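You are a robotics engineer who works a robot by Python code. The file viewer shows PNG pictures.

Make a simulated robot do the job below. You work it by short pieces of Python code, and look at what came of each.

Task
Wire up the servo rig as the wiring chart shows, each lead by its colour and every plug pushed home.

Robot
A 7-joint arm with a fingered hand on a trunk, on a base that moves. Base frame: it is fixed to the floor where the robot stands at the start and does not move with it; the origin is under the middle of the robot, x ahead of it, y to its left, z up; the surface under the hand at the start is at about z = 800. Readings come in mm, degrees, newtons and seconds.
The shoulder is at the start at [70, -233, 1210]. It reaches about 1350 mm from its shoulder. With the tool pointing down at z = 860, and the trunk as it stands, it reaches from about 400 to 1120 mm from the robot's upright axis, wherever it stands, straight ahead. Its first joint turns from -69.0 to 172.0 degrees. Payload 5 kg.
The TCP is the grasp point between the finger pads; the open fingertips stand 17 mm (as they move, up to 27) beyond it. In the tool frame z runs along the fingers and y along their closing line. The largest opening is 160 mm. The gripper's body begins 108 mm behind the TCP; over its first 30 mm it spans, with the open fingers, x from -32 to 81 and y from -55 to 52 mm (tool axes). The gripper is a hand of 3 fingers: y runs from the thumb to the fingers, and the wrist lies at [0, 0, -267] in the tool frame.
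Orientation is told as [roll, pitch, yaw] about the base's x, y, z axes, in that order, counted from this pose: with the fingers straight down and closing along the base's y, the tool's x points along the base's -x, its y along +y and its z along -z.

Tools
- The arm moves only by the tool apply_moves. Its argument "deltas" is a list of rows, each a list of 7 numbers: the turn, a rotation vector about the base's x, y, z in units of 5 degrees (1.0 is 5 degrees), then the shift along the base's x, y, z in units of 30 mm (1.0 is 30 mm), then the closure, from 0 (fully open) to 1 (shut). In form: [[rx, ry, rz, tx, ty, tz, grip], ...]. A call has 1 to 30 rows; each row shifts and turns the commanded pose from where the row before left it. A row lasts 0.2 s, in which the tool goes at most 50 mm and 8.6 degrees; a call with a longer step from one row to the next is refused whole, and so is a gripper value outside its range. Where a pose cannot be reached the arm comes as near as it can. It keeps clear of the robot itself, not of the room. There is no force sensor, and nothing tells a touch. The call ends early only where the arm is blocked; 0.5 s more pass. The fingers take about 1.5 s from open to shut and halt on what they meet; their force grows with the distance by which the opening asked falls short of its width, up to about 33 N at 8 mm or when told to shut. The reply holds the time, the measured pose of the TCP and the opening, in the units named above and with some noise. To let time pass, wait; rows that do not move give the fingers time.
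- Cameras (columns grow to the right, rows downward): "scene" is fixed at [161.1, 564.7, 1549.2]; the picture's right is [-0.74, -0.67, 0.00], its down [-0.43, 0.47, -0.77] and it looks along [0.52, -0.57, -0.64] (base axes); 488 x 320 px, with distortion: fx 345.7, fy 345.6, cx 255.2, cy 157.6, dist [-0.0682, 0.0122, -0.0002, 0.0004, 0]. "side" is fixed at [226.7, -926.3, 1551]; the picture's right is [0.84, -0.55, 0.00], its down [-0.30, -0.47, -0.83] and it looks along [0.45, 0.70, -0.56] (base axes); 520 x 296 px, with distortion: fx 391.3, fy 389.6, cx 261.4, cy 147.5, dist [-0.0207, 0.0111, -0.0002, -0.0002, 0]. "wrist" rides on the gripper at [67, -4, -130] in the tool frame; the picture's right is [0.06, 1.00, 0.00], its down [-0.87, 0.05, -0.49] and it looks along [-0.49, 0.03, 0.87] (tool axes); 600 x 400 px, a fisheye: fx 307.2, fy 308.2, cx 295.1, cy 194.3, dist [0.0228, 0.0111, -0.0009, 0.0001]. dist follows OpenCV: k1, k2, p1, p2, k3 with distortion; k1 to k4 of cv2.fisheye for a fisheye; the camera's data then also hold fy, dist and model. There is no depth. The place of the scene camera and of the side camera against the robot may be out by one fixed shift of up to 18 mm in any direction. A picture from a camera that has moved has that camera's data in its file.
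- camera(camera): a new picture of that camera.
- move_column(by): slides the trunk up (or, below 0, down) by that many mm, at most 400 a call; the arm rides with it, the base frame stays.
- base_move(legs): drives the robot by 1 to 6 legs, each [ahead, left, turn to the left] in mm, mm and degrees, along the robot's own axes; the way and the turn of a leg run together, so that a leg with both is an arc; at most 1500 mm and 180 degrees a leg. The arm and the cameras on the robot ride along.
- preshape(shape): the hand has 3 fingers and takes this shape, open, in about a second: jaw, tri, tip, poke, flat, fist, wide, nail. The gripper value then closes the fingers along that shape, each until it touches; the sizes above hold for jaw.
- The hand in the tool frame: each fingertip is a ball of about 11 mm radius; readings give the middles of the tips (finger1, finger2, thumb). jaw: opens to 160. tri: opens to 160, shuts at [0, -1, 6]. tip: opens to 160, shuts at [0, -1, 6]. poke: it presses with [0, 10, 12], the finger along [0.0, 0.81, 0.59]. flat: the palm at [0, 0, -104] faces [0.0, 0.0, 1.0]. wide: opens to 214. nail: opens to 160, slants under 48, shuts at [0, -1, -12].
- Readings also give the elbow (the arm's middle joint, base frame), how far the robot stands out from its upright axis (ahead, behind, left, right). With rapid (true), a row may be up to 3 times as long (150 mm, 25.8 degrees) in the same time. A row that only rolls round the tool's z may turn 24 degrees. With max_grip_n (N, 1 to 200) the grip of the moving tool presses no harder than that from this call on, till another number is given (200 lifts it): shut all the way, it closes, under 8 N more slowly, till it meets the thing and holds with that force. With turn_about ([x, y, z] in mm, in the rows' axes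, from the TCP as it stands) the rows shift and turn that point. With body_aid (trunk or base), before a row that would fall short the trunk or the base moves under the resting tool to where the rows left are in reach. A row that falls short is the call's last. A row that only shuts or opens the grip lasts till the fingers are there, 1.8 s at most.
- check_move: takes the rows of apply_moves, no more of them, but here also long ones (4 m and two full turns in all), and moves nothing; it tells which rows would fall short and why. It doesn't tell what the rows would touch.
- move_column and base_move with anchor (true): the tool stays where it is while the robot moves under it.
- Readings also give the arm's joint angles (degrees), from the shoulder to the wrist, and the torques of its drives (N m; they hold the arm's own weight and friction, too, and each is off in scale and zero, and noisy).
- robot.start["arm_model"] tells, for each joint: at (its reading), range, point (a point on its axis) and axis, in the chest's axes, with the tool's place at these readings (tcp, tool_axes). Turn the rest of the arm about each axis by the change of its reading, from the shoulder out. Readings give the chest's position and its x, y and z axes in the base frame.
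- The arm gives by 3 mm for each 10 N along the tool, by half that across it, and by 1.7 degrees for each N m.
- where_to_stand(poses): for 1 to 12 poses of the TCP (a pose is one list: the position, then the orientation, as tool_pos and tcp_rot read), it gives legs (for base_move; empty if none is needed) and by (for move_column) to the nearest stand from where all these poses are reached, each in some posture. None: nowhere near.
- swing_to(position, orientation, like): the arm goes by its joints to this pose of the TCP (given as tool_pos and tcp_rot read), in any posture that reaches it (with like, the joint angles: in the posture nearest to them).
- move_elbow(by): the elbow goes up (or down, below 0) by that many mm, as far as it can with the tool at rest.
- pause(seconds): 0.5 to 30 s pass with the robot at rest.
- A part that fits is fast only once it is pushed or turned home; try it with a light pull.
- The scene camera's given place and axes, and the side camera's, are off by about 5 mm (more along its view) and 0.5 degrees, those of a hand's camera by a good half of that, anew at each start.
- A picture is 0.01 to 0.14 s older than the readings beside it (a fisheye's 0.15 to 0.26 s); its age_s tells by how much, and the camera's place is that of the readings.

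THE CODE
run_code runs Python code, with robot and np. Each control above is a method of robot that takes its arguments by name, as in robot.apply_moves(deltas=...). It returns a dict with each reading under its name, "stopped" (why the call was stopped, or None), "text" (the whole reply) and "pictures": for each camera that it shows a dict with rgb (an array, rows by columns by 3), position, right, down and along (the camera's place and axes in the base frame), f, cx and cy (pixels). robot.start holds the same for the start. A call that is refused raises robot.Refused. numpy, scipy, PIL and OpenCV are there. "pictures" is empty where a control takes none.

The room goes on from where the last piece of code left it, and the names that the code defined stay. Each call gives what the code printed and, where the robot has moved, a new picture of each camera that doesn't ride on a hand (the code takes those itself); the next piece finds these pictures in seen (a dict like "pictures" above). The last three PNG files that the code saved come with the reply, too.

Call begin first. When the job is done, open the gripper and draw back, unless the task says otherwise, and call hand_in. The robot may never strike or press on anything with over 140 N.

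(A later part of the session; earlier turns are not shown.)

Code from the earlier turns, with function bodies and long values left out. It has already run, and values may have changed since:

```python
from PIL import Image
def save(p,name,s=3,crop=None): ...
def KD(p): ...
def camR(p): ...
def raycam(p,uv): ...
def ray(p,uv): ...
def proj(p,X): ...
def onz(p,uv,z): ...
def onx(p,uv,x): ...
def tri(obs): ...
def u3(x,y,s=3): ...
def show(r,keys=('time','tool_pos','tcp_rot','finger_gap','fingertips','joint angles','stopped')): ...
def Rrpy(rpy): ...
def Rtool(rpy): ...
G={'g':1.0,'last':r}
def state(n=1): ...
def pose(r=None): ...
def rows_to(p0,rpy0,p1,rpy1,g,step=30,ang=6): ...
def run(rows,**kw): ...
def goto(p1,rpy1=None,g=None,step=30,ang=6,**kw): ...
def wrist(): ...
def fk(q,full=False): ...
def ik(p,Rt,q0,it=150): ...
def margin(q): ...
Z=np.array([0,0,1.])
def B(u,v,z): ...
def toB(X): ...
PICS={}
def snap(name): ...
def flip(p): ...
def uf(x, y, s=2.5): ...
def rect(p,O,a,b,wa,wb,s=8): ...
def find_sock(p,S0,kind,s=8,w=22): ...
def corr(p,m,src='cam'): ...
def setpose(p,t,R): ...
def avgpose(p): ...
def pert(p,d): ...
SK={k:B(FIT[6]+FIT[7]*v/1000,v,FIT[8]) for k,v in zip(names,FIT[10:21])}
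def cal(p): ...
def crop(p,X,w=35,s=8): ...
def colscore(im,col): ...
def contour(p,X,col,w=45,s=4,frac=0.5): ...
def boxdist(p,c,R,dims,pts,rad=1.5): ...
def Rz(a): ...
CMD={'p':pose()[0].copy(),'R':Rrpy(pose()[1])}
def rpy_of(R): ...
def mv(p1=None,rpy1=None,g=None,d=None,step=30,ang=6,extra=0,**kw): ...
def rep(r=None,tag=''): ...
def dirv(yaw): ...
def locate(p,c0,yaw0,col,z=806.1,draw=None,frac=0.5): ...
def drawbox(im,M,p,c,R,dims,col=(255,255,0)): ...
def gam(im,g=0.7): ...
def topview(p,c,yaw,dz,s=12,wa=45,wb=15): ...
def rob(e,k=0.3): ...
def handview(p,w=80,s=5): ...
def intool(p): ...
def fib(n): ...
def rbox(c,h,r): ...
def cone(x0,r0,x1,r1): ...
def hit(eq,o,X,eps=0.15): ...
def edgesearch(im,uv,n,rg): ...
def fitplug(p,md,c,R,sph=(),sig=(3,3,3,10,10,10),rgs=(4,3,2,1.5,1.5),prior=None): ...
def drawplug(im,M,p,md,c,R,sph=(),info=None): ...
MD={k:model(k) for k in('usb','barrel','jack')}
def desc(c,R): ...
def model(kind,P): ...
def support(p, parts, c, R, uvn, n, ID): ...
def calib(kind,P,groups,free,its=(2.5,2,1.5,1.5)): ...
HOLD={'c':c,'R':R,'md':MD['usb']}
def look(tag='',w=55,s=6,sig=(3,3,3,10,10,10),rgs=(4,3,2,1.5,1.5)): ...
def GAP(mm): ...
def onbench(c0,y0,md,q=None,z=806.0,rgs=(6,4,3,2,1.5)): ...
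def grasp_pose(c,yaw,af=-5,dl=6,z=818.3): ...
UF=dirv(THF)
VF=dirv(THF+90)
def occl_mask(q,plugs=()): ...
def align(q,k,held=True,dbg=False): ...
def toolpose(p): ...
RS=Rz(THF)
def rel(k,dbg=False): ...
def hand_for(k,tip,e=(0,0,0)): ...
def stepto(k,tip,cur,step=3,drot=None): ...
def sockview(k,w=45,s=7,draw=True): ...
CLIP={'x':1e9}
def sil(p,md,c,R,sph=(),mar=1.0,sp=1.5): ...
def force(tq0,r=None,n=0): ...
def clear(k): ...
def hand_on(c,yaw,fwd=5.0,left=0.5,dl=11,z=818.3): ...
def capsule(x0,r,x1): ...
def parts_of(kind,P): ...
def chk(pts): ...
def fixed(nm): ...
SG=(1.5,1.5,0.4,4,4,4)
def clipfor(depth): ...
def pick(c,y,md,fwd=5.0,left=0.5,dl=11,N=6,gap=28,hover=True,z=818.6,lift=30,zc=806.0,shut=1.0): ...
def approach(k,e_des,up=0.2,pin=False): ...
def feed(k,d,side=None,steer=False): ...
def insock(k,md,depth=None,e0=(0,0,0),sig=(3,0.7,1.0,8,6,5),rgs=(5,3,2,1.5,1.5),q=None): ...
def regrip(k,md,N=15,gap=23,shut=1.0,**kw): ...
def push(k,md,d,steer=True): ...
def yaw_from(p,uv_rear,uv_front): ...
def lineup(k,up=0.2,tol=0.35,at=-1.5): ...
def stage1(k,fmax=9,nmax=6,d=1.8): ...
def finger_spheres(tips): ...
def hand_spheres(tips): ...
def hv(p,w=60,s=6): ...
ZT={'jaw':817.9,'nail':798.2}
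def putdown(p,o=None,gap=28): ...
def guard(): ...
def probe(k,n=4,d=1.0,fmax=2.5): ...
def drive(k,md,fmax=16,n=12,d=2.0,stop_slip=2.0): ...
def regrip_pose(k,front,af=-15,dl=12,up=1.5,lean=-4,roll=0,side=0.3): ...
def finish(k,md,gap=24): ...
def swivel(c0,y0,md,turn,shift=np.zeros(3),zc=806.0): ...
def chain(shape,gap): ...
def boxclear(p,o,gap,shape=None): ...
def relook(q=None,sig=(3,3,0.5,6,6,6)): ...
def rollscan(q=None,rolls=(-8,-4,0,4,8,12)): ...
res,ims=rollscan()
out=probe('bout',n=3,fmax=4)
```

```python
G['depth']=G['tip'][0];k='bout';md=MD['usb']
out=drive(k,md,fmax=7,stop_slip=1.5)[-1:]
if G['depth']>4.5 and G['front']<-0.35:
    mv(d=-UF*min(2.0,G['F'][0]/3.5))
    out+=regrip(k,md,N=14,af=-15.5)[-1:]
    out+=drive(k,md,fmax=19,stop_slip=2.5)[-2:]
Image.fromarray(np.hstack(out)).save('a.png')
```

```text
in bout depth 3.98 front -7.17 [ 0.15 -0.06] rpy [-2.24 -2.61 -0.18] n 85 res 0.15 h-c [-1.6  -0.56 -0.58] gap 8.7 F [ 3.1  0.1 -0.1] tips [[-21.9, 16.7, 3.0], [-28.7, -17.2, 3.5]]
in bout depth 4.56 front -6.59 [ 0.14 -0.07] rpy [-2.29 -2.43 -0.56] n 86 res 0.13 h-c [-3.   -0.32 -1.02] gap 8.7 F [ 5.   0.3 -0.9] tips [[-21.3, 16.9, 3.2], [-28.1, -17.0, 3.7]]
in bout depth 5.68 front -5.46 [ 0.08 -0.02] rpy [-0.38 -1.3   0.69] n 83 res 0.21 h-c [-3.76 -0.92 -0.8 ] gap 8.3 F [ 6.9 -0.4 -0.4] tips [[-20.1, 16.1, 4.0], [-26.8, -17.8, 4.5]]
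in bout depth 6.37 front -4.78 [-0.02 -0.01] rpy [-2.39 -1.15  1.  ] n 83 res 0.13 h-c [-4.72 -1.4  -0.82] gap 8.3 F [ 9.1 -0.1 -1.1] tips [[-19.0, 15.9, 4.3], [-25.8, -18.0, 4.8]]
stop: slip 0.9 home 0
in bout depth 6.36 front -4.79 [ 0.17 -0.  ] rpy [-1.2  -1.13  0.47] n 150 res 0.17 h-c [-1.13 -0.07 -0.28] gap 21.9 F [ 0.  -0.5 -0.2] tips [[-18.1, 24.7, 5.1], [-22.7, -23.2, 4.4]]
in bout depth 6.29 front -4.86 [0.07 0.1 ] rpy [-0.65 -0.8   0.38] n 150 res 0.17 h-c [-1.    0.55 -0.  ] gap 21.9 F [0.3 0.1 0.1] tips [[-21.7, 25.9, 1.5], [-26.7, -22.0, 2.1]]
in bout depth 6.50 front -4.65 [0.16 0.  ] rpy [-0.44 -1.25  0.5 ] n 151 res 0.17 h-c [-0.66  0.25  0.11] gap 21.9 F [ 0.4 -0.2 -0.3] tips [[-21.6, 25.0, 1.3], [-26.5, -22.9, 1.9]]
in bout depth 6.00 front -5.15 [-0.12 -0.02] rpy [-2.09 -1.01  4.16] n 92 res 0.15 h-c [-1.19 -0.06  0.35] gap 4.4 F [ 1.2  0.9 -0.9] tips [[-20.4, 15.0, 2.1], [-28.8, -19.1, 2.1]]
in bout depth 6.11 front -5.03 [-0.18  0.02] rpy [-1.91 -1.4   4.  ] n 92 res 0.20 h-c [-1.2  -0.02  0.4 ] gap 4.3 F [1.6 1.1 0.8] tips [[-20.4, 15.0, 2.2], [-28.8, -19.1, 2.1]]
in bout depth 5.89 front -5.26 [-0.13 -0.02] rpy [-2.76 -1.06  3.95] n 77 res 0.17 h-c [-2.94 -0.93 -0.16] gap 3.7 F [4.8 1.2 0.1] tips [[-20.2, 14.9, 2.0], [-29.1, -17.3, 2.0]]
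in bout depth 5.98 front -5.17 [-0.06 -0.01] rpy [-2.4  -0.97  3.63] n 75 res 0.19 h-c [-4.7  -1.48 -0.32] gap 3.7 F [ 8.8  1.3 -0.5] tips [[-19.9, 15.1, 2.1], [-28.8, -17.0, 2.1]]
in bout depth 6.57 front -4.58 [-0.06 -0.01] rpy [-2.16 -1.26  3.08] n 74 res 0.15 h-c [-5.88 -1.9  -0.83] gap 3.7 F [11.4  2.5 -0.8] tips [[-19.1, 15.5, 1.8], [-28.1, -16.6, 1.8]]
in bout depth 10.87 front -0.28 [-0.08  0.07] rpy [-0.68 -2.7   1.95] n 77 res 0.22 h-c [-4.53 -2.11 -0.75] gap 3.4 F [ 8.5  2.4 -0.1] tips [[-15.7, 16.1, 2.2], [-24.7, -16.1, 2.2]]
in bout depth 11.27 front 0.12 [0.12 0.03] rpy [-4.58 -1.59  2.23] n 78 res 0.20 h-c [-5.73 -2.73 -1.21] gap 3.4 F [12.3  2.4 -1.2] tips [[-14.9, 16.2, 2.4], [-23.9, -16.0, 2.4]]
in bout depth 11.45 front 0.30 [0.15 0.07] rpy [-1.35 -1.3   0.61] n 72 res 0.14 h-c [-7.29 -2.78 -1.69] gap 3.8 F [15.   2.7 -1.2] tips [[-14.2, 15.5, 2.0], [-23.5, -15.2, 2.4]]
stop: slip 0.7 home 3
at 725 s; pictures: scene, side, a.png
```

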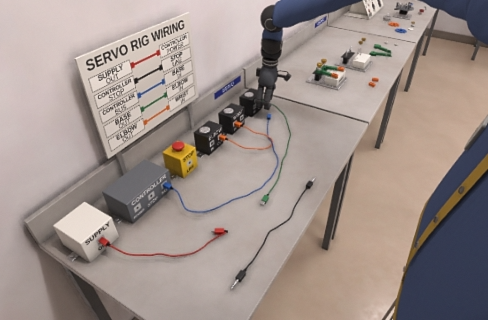

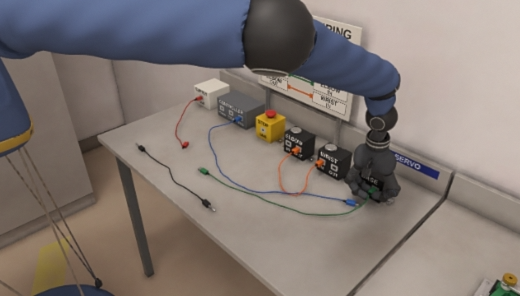

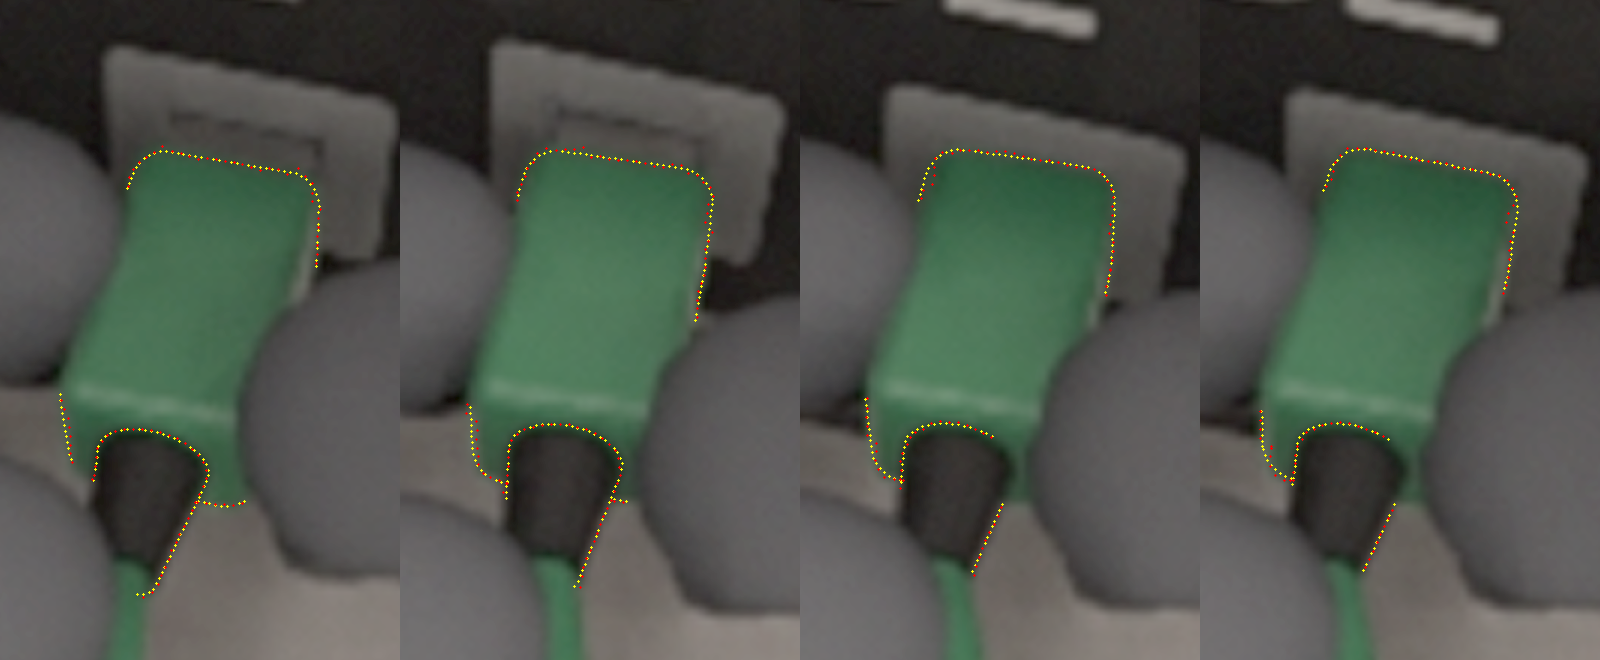

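```python
out=finish('bout',MD['usb'])
Image.fromarray(np.hstack(out)).save('a.png')
mv(B(740,-500,930),[0,0,-10],GAP(70),ang=8)
q=snap('ov3');save(flip(q),'b.png',2.5)
for sh in ('tip','tri','jaw'):
    r=robot.preshape(shape=sh);G['last']=r;G['g']=0;G['shape']=sh
    r=mv(g=GAP(13));r=robot.pause(seconds=0.5);print(sh,r['finger_gap'],r['fingertips'])
    if sh!='jaw': r=mv(g=0)
print(r['text'])
```

```text
in bout depth 11.45 front 0.30 [0.27 0.1 ] rpy [-0.92 -0.84 -0.44] n 77 res 0.15 h-c [-2.96 -2.08 -1.03] gap 3.3 F [3.2 4.5 1.5] tips [[-14.9, 16.2, 2.7], [-23.5, -15.5, 3.3]]
in bout depth 11.56 front 0.41 [0.38 0.06] rpy [-2.2  -0.74 -0.27] n 78 res 0.18 h-c [-1.53 -2.04 -0.74] gap 3.1 F [0.7 4.8 2.5] tips [[-15.1, 16.2, 3.0], [-23.7, -15.5, 3.5]]
in bout depth 11.43 front 0.29 [0.36 0.12] rpy [-1.23 -0.17 -0.52] n 80 res 0.16 h-c [-0.85 -1.93 -0.53] gap 2.9 F [-1.6  4.2  1.9] tips [[-15.3, 16.3, 3.2], [-23.8, -15.4, 3.7]]
in bout depth 11.46 front 0.31 [0.26 0.14] rpy [-1.49 -0.21 -0.43] n 139 res 0.25 h-c [-1.34 -0.71 -0.45] gap 24.6 F [-0.4  0.2 -0.1] tips [[-18.5, 28.6, 2.5], [-22.3, -20.0, 3.3]]
in bout depth 11.48 front 0.34 [0.06 0.06] rpy [-2.35 -0.32 -0.84] n 111 res 0.16 h-c [-0.73 -0.67 -0.67] gap 24.6 F [-0.1  0.5  0.1] tips [[-23.8, 28.7, 32.3], [-27.7, -20.0, 33.1]]
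tip 12.5 [[14.6, 16.3, 5.3], [-14.5, 17.1, 6.6], [0.1, -19.1, 4.6]]
tri 12.0 [[14.5, 16.9, 5.8], [-14.7, 17.7, 5.8], [-0.2, -18.5, 4.8]]
jaw 12.1 [[15.3, 17.6, 6.9], [-14.6, 17.1, 6.1], [0.1, -17.7, 4.8]]
time: 751.6
tool_pos: [822.3, -347.0, 930.2]
tcp_rot: [-0.3, -0.2, -9.8]
finger_gap: 12.1
shape: jaw
fingertips: [[15.3, 17.6, 6.9], [-14.6, 17.1, 6.1], [0.1, -17.7, 4.8]]
joint angles: [96.6, 68.0, -113.8, 92.0, -72.4, 1.1, 44.8]
joint torques: [32.64, -0.64, 20.62, -3.25, 0.72, 0.52, -0.83]
elbow: [459.0, -532.7, 1425.0]
trunk travel left (down, up): [-804.0, 136.0]
robot x, y, heading: [11.8, 135.1, 11.1]
stands out: [766.0, 280.0, 280.0, 836.0]
chest position: [17.2, 126.9, 1412.9]
chest axes: [[0.981, 0.194, -0.0037], [-0.194, 0.981, 0.006], [0.0048, -0.0052, 1.0]]
at 752 s; pictures: scene, side, a.png, b.png
```

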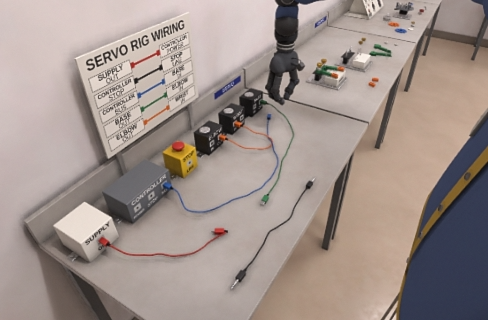

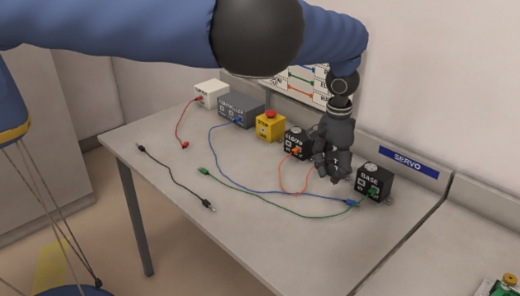

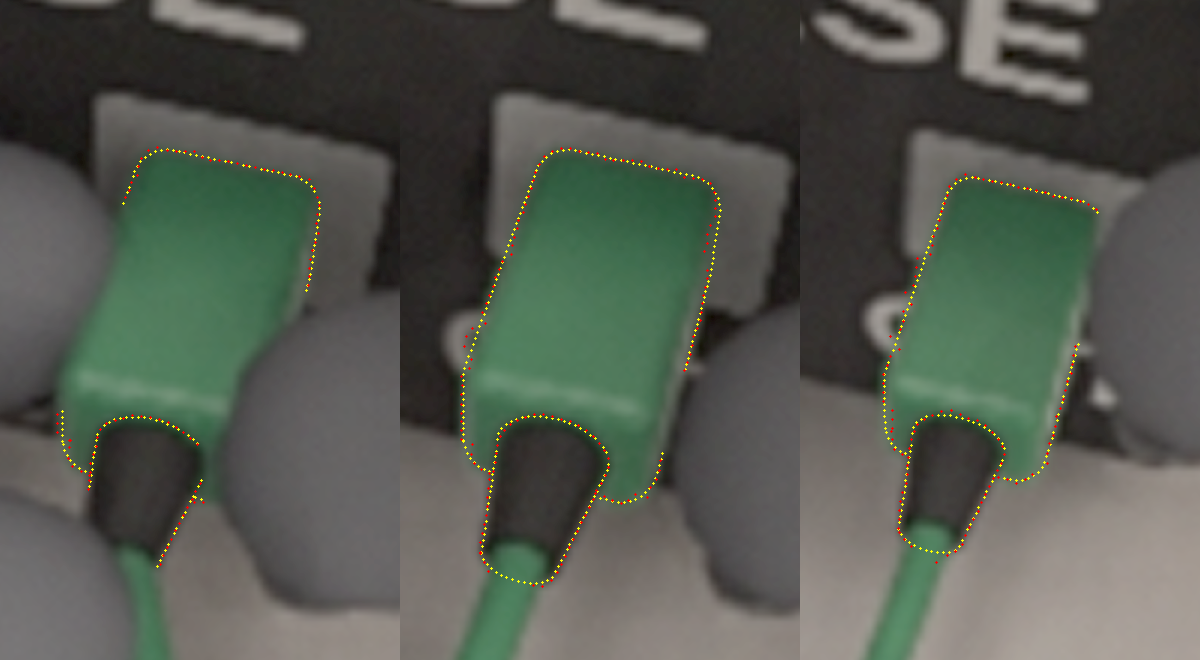

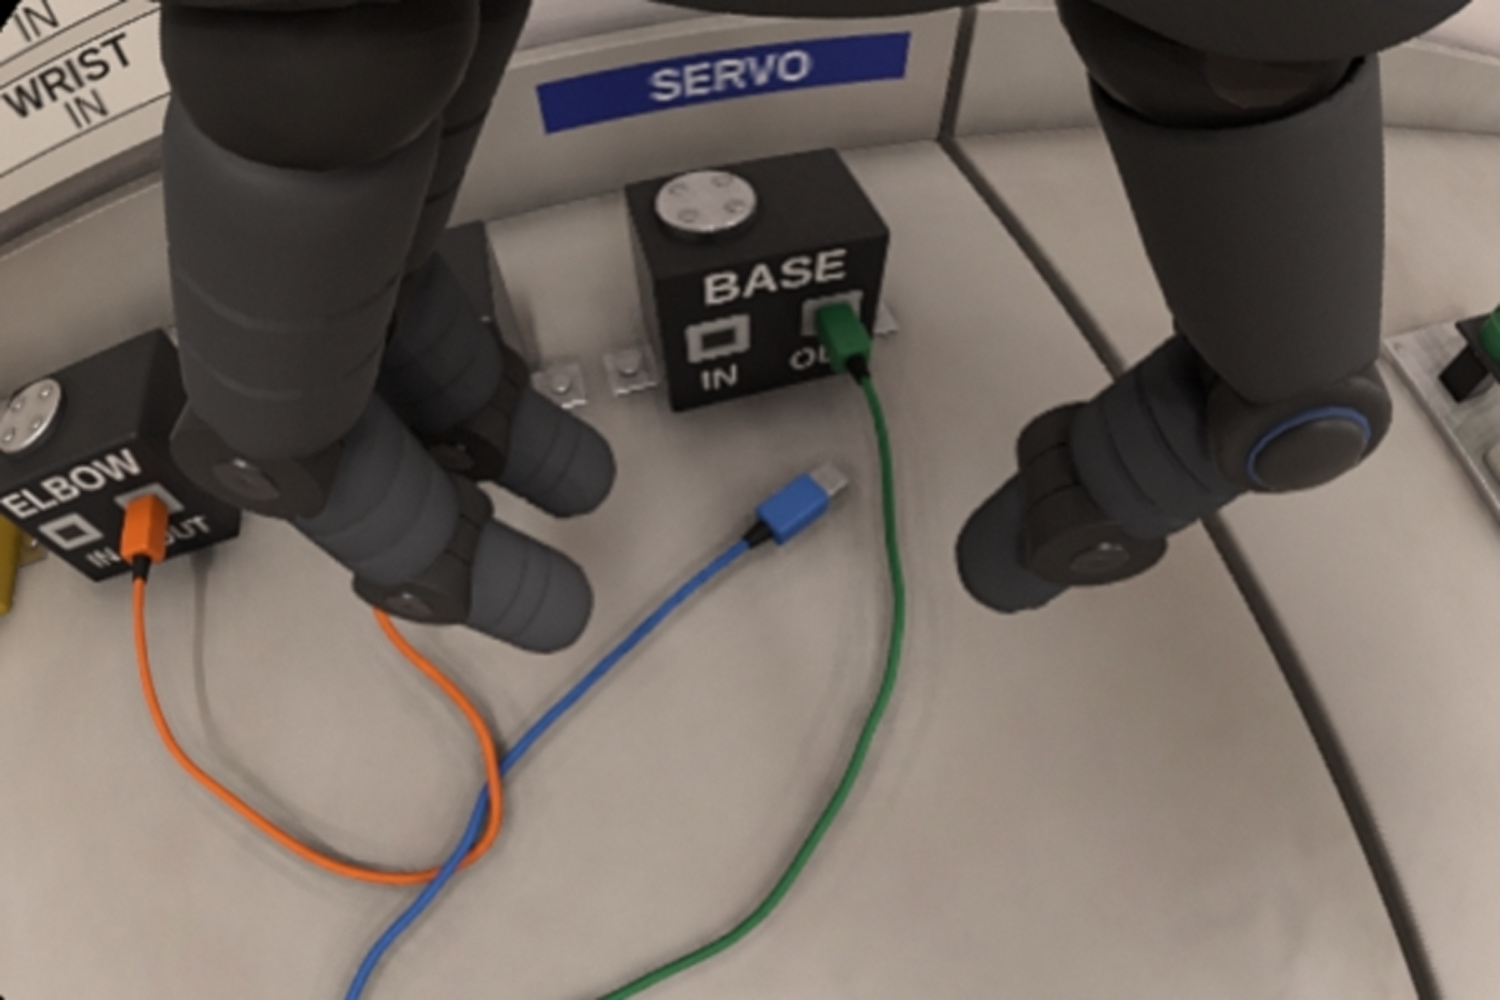

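```python
p=cal(PICS['ov3'])
c0=onz(p,[uf(793,508)],806)[0];y0=yaw_from(p,uf(752,540),uf(838,478));print(toB(c0),y0)
c,y,im=onbench(c0,y0,MD['usb'],PICS['ov3'])
gp,go=hand_on(c,y,4.4,0.8,8,ZT['jaw']);print(toB(gp),go,boxclear(gp,go,28))
def nbclear(p,o,gap,k,shape=None):
    C=chain(shape or G['shape'],gap);X=(p+C[:,:3]@Rtool(o).T-SK[k])@RS
    d=np.maximum(np.maximum(np.array([-23.3,-4.9,-3.8])-X,X-np.array([0,4.9,3.8])),0);a=np.linalg.norm(d,axis=1)-2.8-C[:,3]
    xx=np.clip(X[:,0],-60,-26);rad=np.interp(xx,[-60,-36,-26],[2.3,2.8,4.3]);b=np.sqrt((X[:,0]-xx)**2+X[:,1]**2+X[:,2]**2)-rad-C[:,3]
    return round(a.min(),1),round(b.min(),1)
print('nb',nbclear(gp,go,28,'bout'))
sv=dict(HOLD)
for sh,fw,lf,dl,gap in (('jaw',4.4,0.8,10,13),('jaw',4.4,0.8,8,13),('jaw',4.4,0.8,6,13),('jaw',13,-3,16,10),('nail',12.5,-2,12,9),('nail',4.4,0,9,12)):
    t,o=hand_on(np.array([0,0,806.]),0,fw,lf,dl,ZT[sh]);Rt=Rtool(o);HOLD.update(c=Rt.T@(np.array([0,0,806.])-t),R=Rt.T,md=MD['usb'])
    for dep in (0,4.5):
        t,o=hand_for('bin',[dep,0,0],[0,-1,0]);print(sh,fw,dl,dep,'box',boxclear(t,o,gap,sh),'nb',nbclear(t,o,gap,'bout',sh))
HOLD.update(sv)
Image.fromarray(im).save('a.png')
```

```text
[ 810.7  -533.52  806.  ] -56.97835434422073
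bench plug [ 810.49 -532.98  805.96] [  0.08   0.42 -56.11] n 99 res 0.15
[ 807.56 -529.6   817.9 ] [0, 0, np.float64(-48.11291432554172)] -9.5
nb (np.float64(28.2), np.float64(26.5))
jaw 4.4 10 0 box 6.2 nb (np.float64(3.7), np.float64(8.4))
jaw 4.4 10 4.5 box 1.7 nb (np.float64(3.6), np.float64(9.0))
jaw 4.4 8 0 box 5.6 nb (np.float64(3.7), np.float64(8.3))
jaw 4.4 8 4.5 box 1.1 nb (np.float64(3.6), np.float64(8.9))
jaw 4.4 6 0 box 5.0 nb (np.float64(3.9), np.float64(8.4))
jaw 4.4 6 4.5 box 0.5 nb (np.float64(3.7), np.float64(8.7))
jaw 13 16 0 box 11.9 nb (np.float64(7.2), np.float64(11.3))
jaw 13 16 4.5 box 7.7 nb (np.float64(6.1), np.float64(10.6))
nail 12.5 12 0 box 8.9 nb (np.float64(-6.7), np.float64(-4.3))
nail 12.5 12 4.5 box 4.5 nb (np.float64(-8.3), np.float64(-4.6))
nail 4.4 9 0 box 3.7 nb (np.float64(-8.5), np.float64(-4.8))
nail 4.4 9 4.5 box -0.6 nb (np.float64(-8.5), np.float64(-2.8))
at 752 s; pictures: a.png
```

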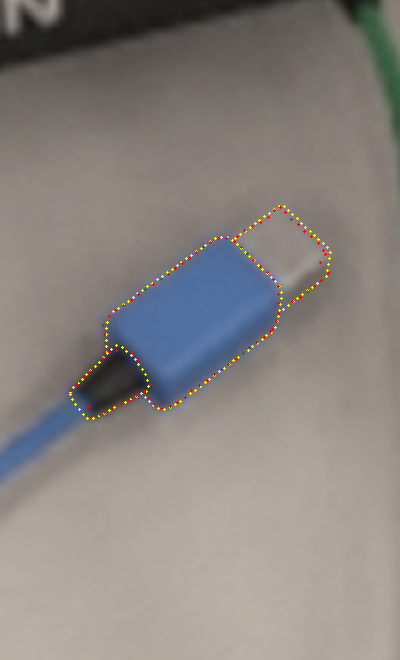

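```python
for dl in (20,25,30,35,40):
    gp,go=hand_on(c,y,7,-1,dl,ZT['jaw']+1.5);print(dl,toB(gp),go,boxclear(gp,go,26),nbclear(gp,go,26,'bout'),boxclear(gp+[0,0,25],go,26),nbclear(gp+[0,0,25],go,26,'bout'))
pts=[(865,385),(885,450),(892,540),(897,620),(880,710),(845,790),(800,865),(750,925),(680,962)]
for z in (803,820,835): print(z,toB(onz(p,[uf(*a) for a in pts],z))[:,:2].round().tolist())
pts=[(740,550),(650,620),(580,695),(505,770),(460,850),(400,925),(355,990)]
print(toB(onz(p,[uf(*a) for a in pts],803))[:,:2].round().tolist())
```

```text
20 [ 806.48 -527.15  819.4 ] [0, 0, np.float64(-36.11291432554172)] -2.7 (np.float64(35.7), np.float64(20.7)) 0.9 (np.float64(29.4), np.float64(18.6))
25 [ 805.99 -527.53  819.4 ] [0, 0, np.float64(-31.112914325541723)] 1.7 (np.float64(37.8), np.float64(18.0)) 4.2 (np.float64(31.6), np.float64(16.4))
30 [ 805.53 -527.94  819.4 ] [0, 0, np.float64(-26.112914325541723)] 6.7 (np.float64(39.7), np.float64(15.1)) 8.3 (np.float64(33.8), np.float64(14.0))
35 [ 805.11 -528.39  819.4 ] [0, 0, np.float64(-21.112914325541723)] 11.9 (np.float64(41.6), np.float64(12.1)) 12.9 (np.float64(35.9), np.float64(11.6))
40 [ 804.73 -528.88  819.4 ] [0, 0, np.float64(-16.112914325541723)] 17.0 (np.float64(43.5), np.float64(9.1)) 17.6 (np.float64(38.0), np.float64(9.1))
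803 [[861.0, -584.0], [827.0, -579.0], [788.0, -566.0], [757.0, -555.0], [728.0, -537.0], [705.0, -517.0], [686.0, -495.0], [673.0, -473.0], [667.0, -449.0]]
820 [[849.0, -577.0], [817.0, -572.0], [780.0, -560.0], [751.0, -550.0], [724.0, -533.0], [703.0, -514.0], [686.0, -493.0], [673.0, -474.0], [668.0, -451.0]]
835 [[838.0, -570.0], [808.0, -566.0], [774.0, -555.0], [747.0, -545.0], [721.0, -530.0], [702.0, -512.0], [685.0, -492.0], [673.0, -474.0], [668.0, -452.0]]
[[801.0, -509.0], [784.0, -470.0], [763.0, -440.0], [744.0, -408.0], [720.0, -386.0], [699.0, -359.0], [680.0, -337.0]]
at 752 s; pictures: none, as the robot has not moved
```

```python
md=MD['usb'];CLIP['x']=1e9;HOLD['gap0']=None
gp,go=hand_on(c,y,7,-1,32,ZT['jaw']+1.0)
mv(gp+[0,0,70],go,GAP(25),ang=8);mv(gp+[0,0,20],go,step=15)
c,y,im=onbench(c,y,md);out=[im];t,Rt=toolpose(cal(G['q']));off=t-CMD['p']
gp,go=hand_on(c,y,7,-1,32,ZT['jaw']+1.0);mv(gp-off,go,step=6)
c,y,im=onbench(c,y,md);out.append(im);t,Rt=toolpose(cal(G['q']));HOLD.update(c=Rt.T@(c-t),R=Rt.T@Rz(y),md=md)
save(flip(G['q']),'b.png',2)
mv(g=GAP(7),max_grip_n=4);out.append(look('closed',sig=(3,3,0.3,2,2,10)))
Image.fromarray(np.hstack(out)).save('a.png');save(flip(G['q']),'c.png',2)
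```

```text
bench plug [ 810.29 -532.64  805.96] [  0.27   0.2  -56.61] n 149 res 0.14
bench plug [ 811.5  -532.47  806.08] [  0.13  -0.37 -53.66] n 150 res 0.34
closed t 757.5 fwd,left,up [  7.42  -1.86 -12.5 ] rpy [  1.     2.57 -21.78] n 65 res 0.37 gap 12.4 [[15.0, 15.5, 6.1], [-14.9, 16.2, 5.8], [-0.1, -16.5, 4.3]]
at 757 s; pictures: scene, side, b.png, a.png, c.png
```

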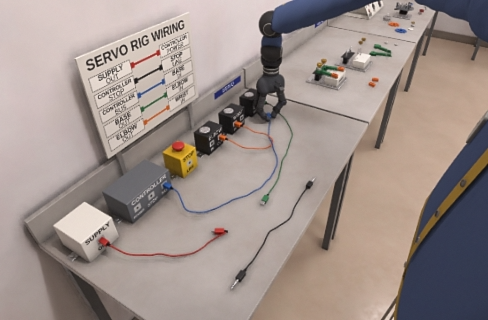

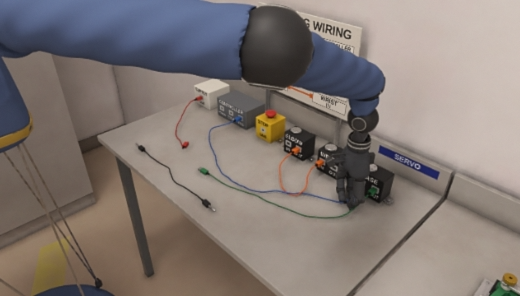

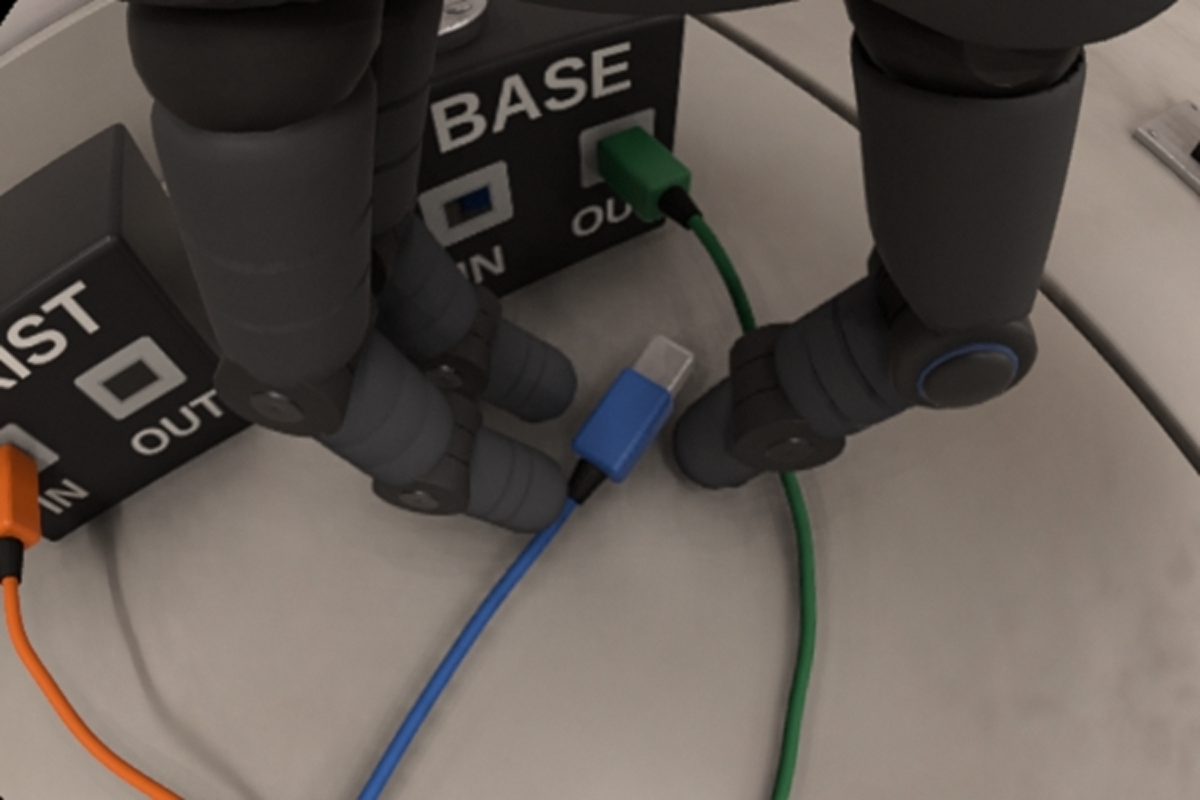

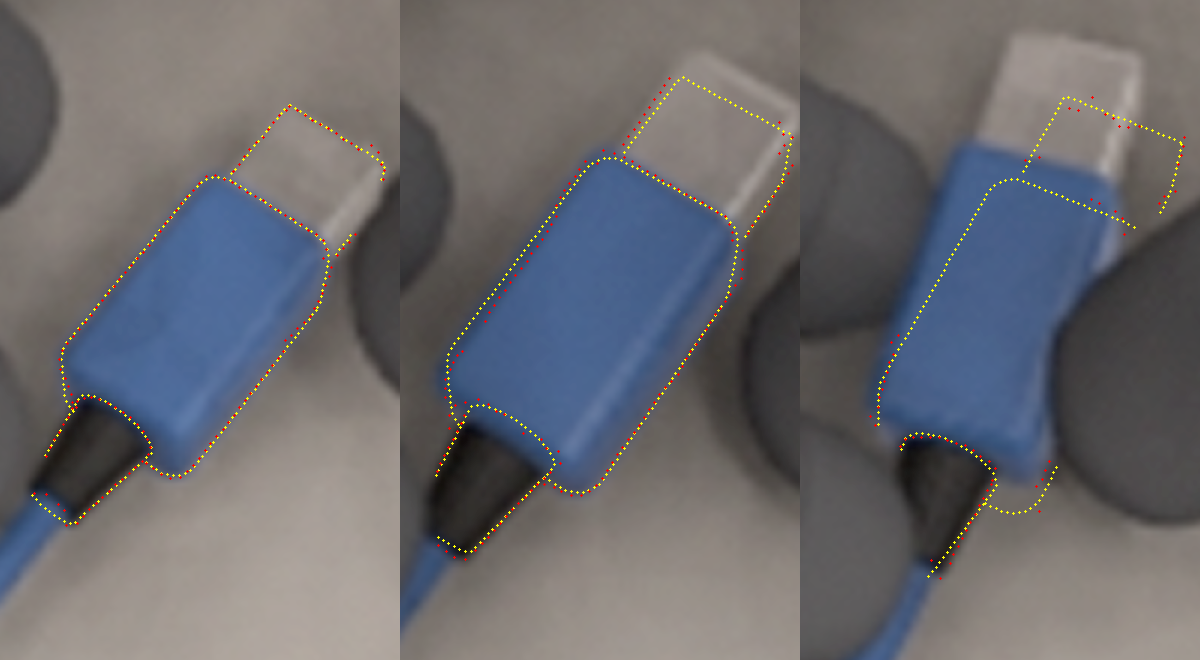

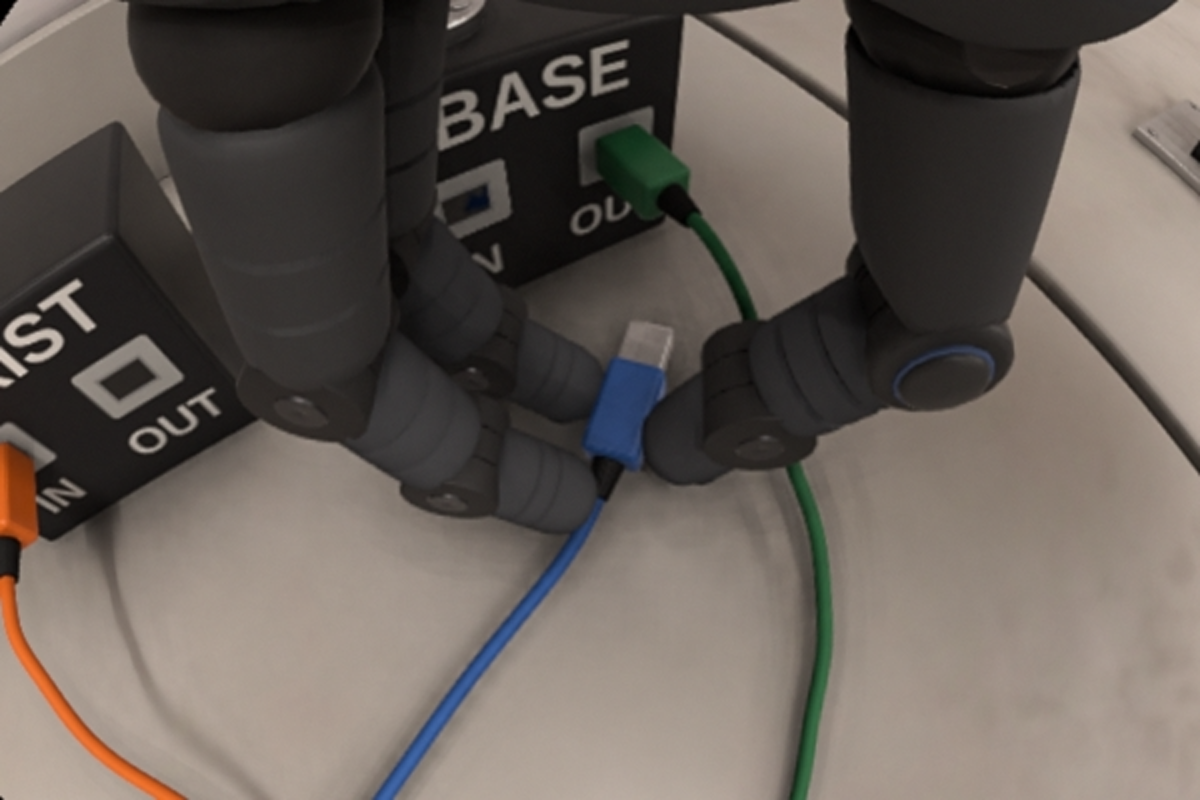

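```python
relook(sig=(3,3,1,8,8,8));im=relook(sig=(3,3,1,8,8,8));out=[im]
z=CMD['p'][2]
mv(B(772,-500,z+1),[0,0,-12],step=6,ang=3);out.append(look(sig=SG))
mv(g=GAP(25));q=snap('t');t,Rt=toolpose(cal(q));cw=t+Rt@HOLD['c'];yw=rpy_of(Rt@HOLD['R'])[2]
mv(d=[0,0,22],step=8)
c,y,im=onbench(cw,yw,md);out.append(im)
Image.fromarray(np.hstack(out)).save('a.png');save(flip(G['q']),'c.png',2)
```

```text
relook 0.73 fwd,left,up [  9.77  -0.37 -11.03] rpy [ -1.76 -14.11 -15.15] n 121 res 0.17 gap 11.6
relook 0.74 fwd,left,up [  9.68  -0.39 -11.05] rpy [ -0.74 -14.81 -15.3 ] n 117 res 0.17 gap 11.6
 t 761.4 fwd,left,up [  9.31  -0.13 -10.87] rpy [  3.06 -12.14 -14.59] n 116 res 0.18 gap 11.5 [[15.0, 15.5, 6.1], [-14.9, 16.2, 5.8], [-0.1, -16.5, 4.3]]
bench plug [ 778.41 -507.52  805.99] [ -0.     0.04 -37.28] n 71 res 0.28
at 765 s; pictures: scene, side, a.png, c.png
```

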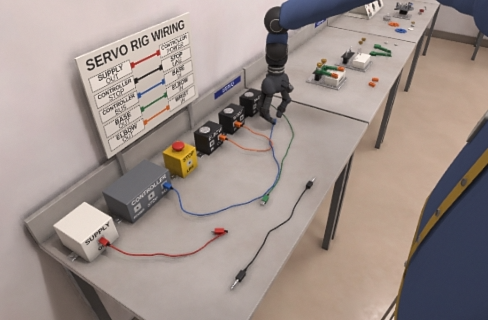

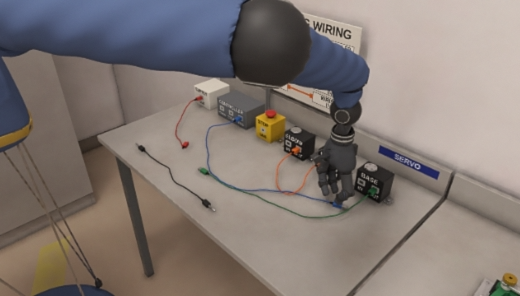

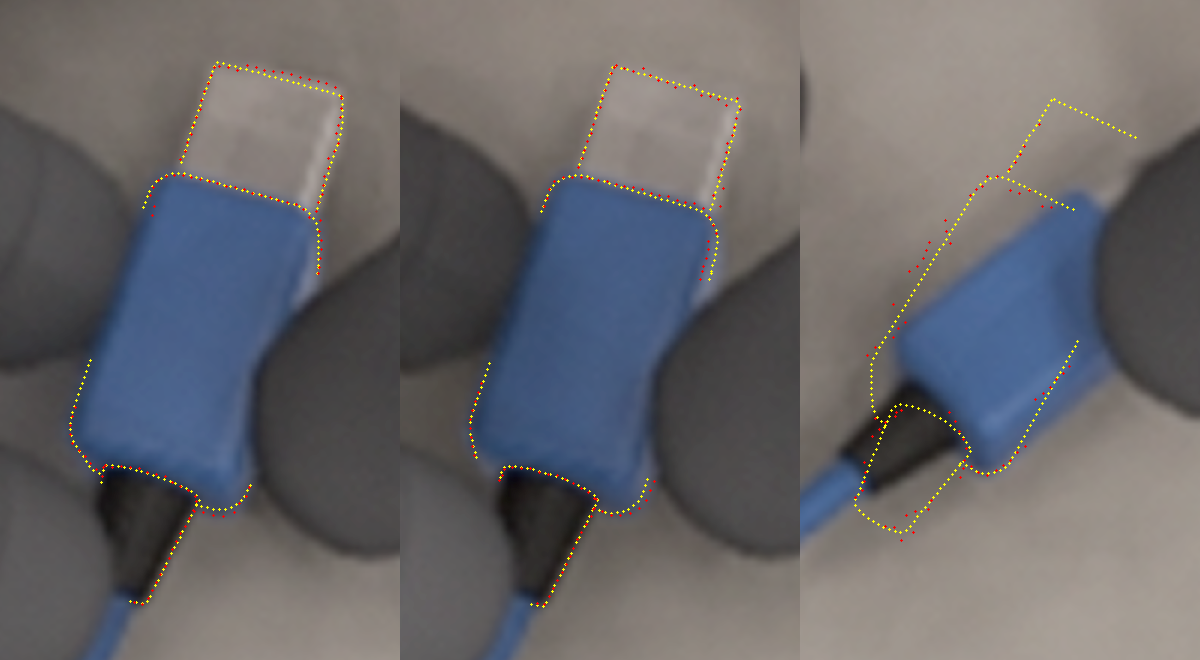

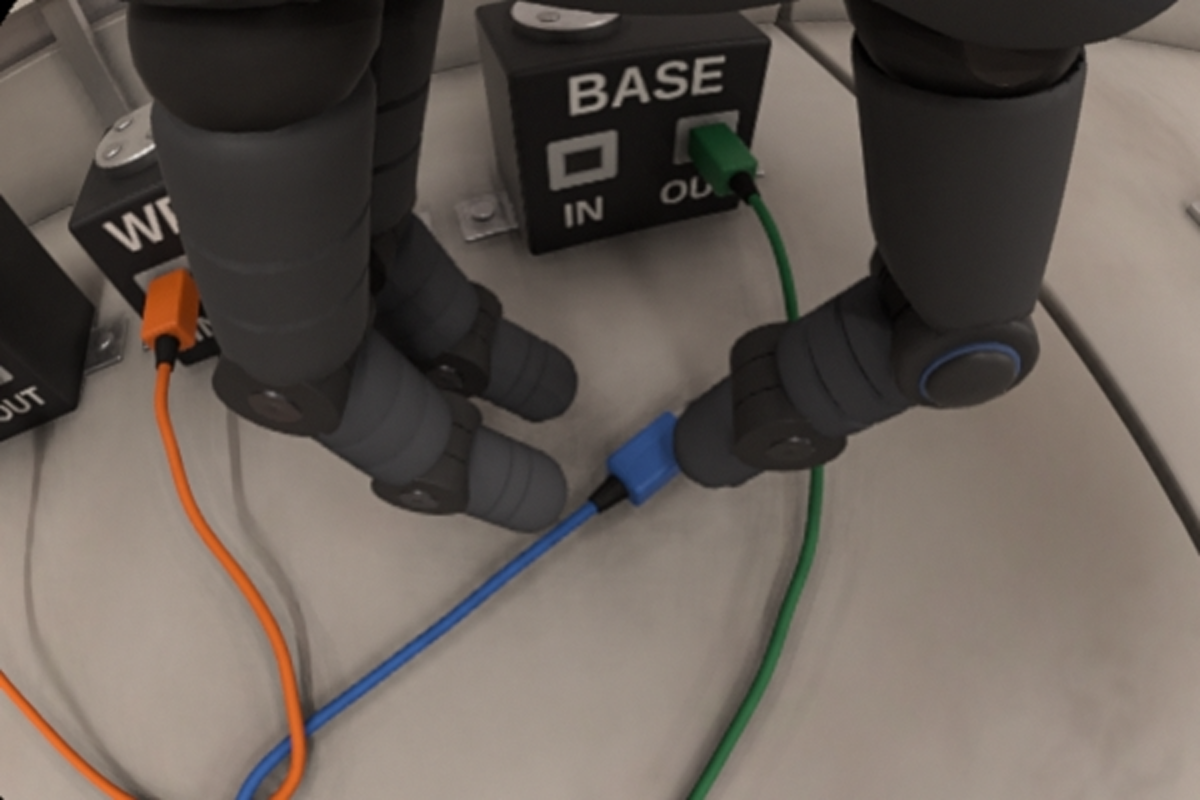

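```python
p=cal(G['q']);c0=onz(p,[uf(650,457,2)],806)[0];y0=yaw_from(p,uf(595,503,2),uf(680,435,2));print(toB(c0),y0)
gp,go=hand_on(c0,y0,4.4,0.8,9,ZT['jaw']);print(boxclear(gp,go,28))
mv(gp+[0,0,25],go,GAP(27),ang=8)
c,y,im=onbench(c0,y0,md)
out=pick(c,y,md,fwd=4.4,left=0.8,dl=9,N=6,z=ZT['jaw'],gap=27,hover=False,lift=0)
Image.fromarray(np.hstack([im]+out)).save('a.png');save(flip(G['q']),'c.png',2)
```

```text
[ 776.9  -510.35  806.  ] -57.761306534605744
25.3
bench plug [ 775.79 -511.46  805.98] [  0.39   0.24 -57.56] n 140 res 0.2
bench plug [ 775.79 -511.52  805.99] [  0.14   0.28 -57.47] n 143 res 0.17
bench plug [ 776.77 -510.94  806.  ] [  0.34   0.15 -57.38] n 157 res 0.19
bench plug [ 776.78 -511.3   806.02] [  0.41  -0.11 -57.45] n 160 res 0.21
before closing fwd,left,up [  4.37   0.68 -12.41] rpy [ 0.26  0.24 -9.29] z 818.4
closed t 772.6 fwd,left,up [  4.69   0.13 -12.41] rpy [  0.     0.62 -10.19] n 100 res 0.13 gap 10.7 [[15.5, 15.4, 5.9], [-14.6, 15.4, 5.7], [-0.5, -16.0, 5.1]]
at 773 s; pictures: scene, side, a.png, c.png
```

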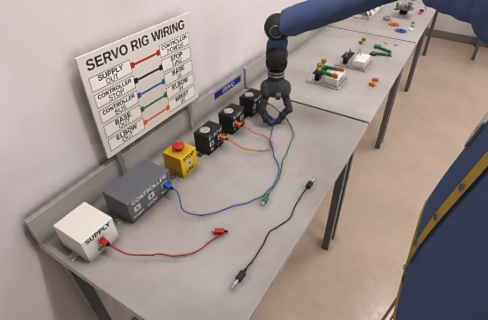

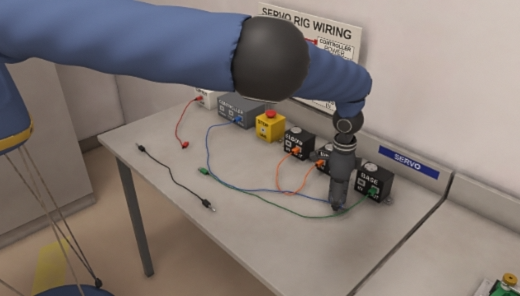

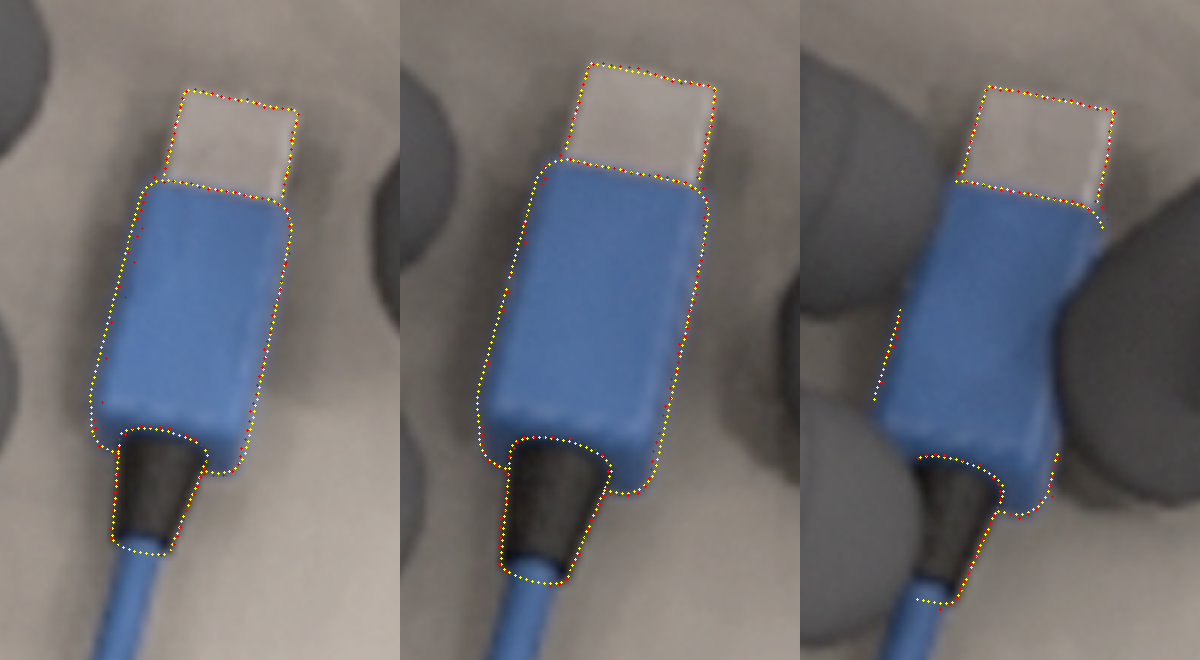

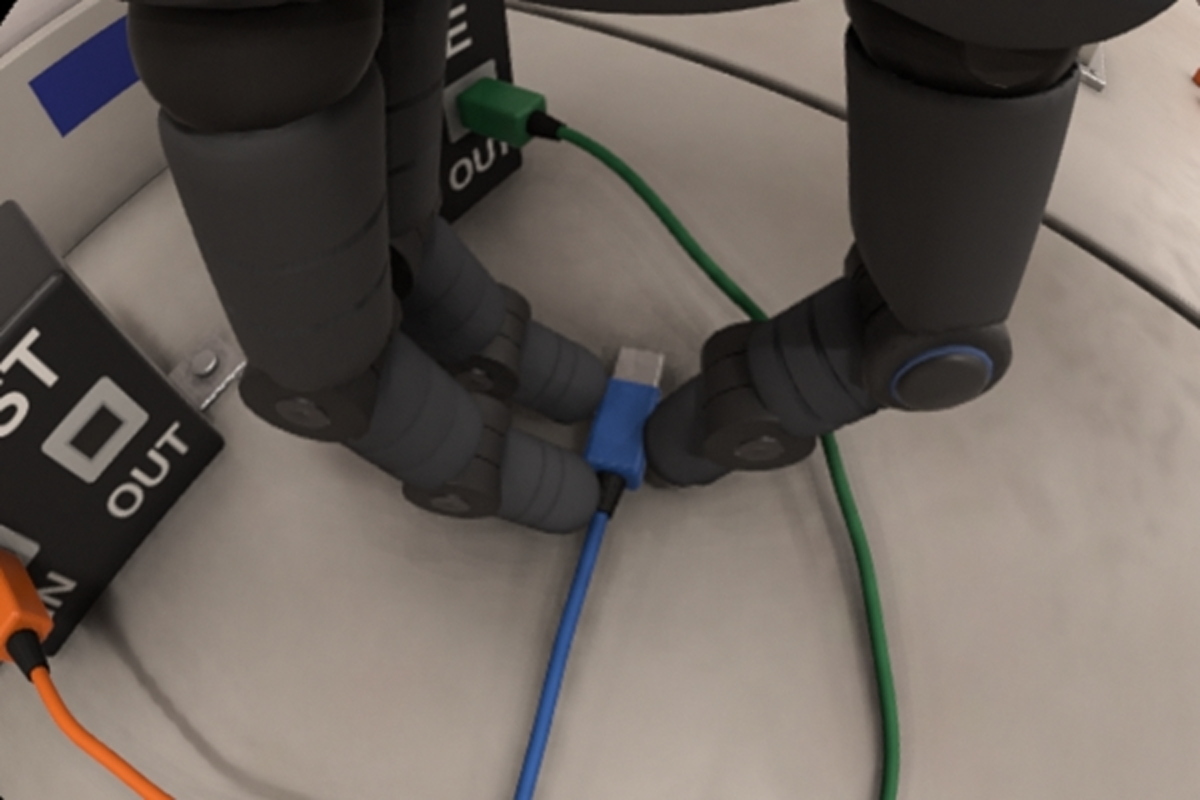

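```python
HOLD['gap0']=G['last']['finger_gap'];out=[]
mv(d=[0,0,7],step=3);out.append(look('up7',sig=(2,2,0.7,8,8,8)));guard()
z=CMD['p'][2]
mv(B(785,-510,z+5),[0,0,-15],step=6,ang=5);out.append(look(sig=SG));guard()
mv(B(795,-512,z+14),[0,0,21],step=6,ang=5);out.append(look(sig=SG));guard()
mv(B(800,-518,853),step=6,ang=5);out.append(look(sig=SG));guard()
Image.fromarray(np.hstack(out)).save('a.png');save(flip(G['q']),'c.png',2)
for e in ([0,0,0],[0,-2,0],[0,-4,0]):
    t,o=hand_for('bin',[4.5,0,0],e);print(e,toB(t),o,boxclear(t,o,11),nbclear(t,o,11,'bout'))
```

```text
up7 t 774.0 fwd,left,up [  4.61   0.07 -12.43] rpy [ -1.25  -0.48 -10.37] n 106 res 0.13 gap 10.0 [[15.5, 15.4, 5.9], [-14.6, 15.4, 5.7], [-0.3, -16.9, 4.9]]
 t 776.2 fwd,left,up [  4.64   0.04 -12.52] rpy [ -0.97  -0.24 -10.73] n 103 res 0.19 gap 10.0 [[15.5, 15.4, 5.9], [-14.6, 15.4, 5.7], [-0.3, -16.9, 4.9]]
 t 778.8 fwd,left,up [  4.78   0.12 -12.63] rpy [  0.64  -1.08 -10.61] n 107 res 0.18 gap 10.0 [[15.5, 15.4, 5.9], [-14.6, 15.4, 5.7], [-0.3, -16.9, 4.9]]
 t 780.3 fwd,left,up [  5.     0.07 -12.68] rpy [ -1.23  -2.48 -11.71] n 106 res 0.14 gap 10.1 [[15.5, 15.4, 5.9], [-14.6, 15.4, 5.7], [0.2, -16.2, 4.3]]
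[0, 0, 0] [ 846.83 -523.13  854.36] [ 1.71  2.18 22.89] -0.2 (np.float64(5.0), np.float64(10.6))
[0, -2, 0] [ 846.4  -523.13  853.35] [ 1.3   0.22 22.88] 1.1 (np.float64(4.5), np.float64(10.0))
[0, -4, 0] [ 846.01 -523.13  852.33] [ 0.89 -1.74 22.89] 2.4 (np.float64(4.0), np.float64(9.4))
at 780 s; pictures: scene, side, a.png, c.png
```

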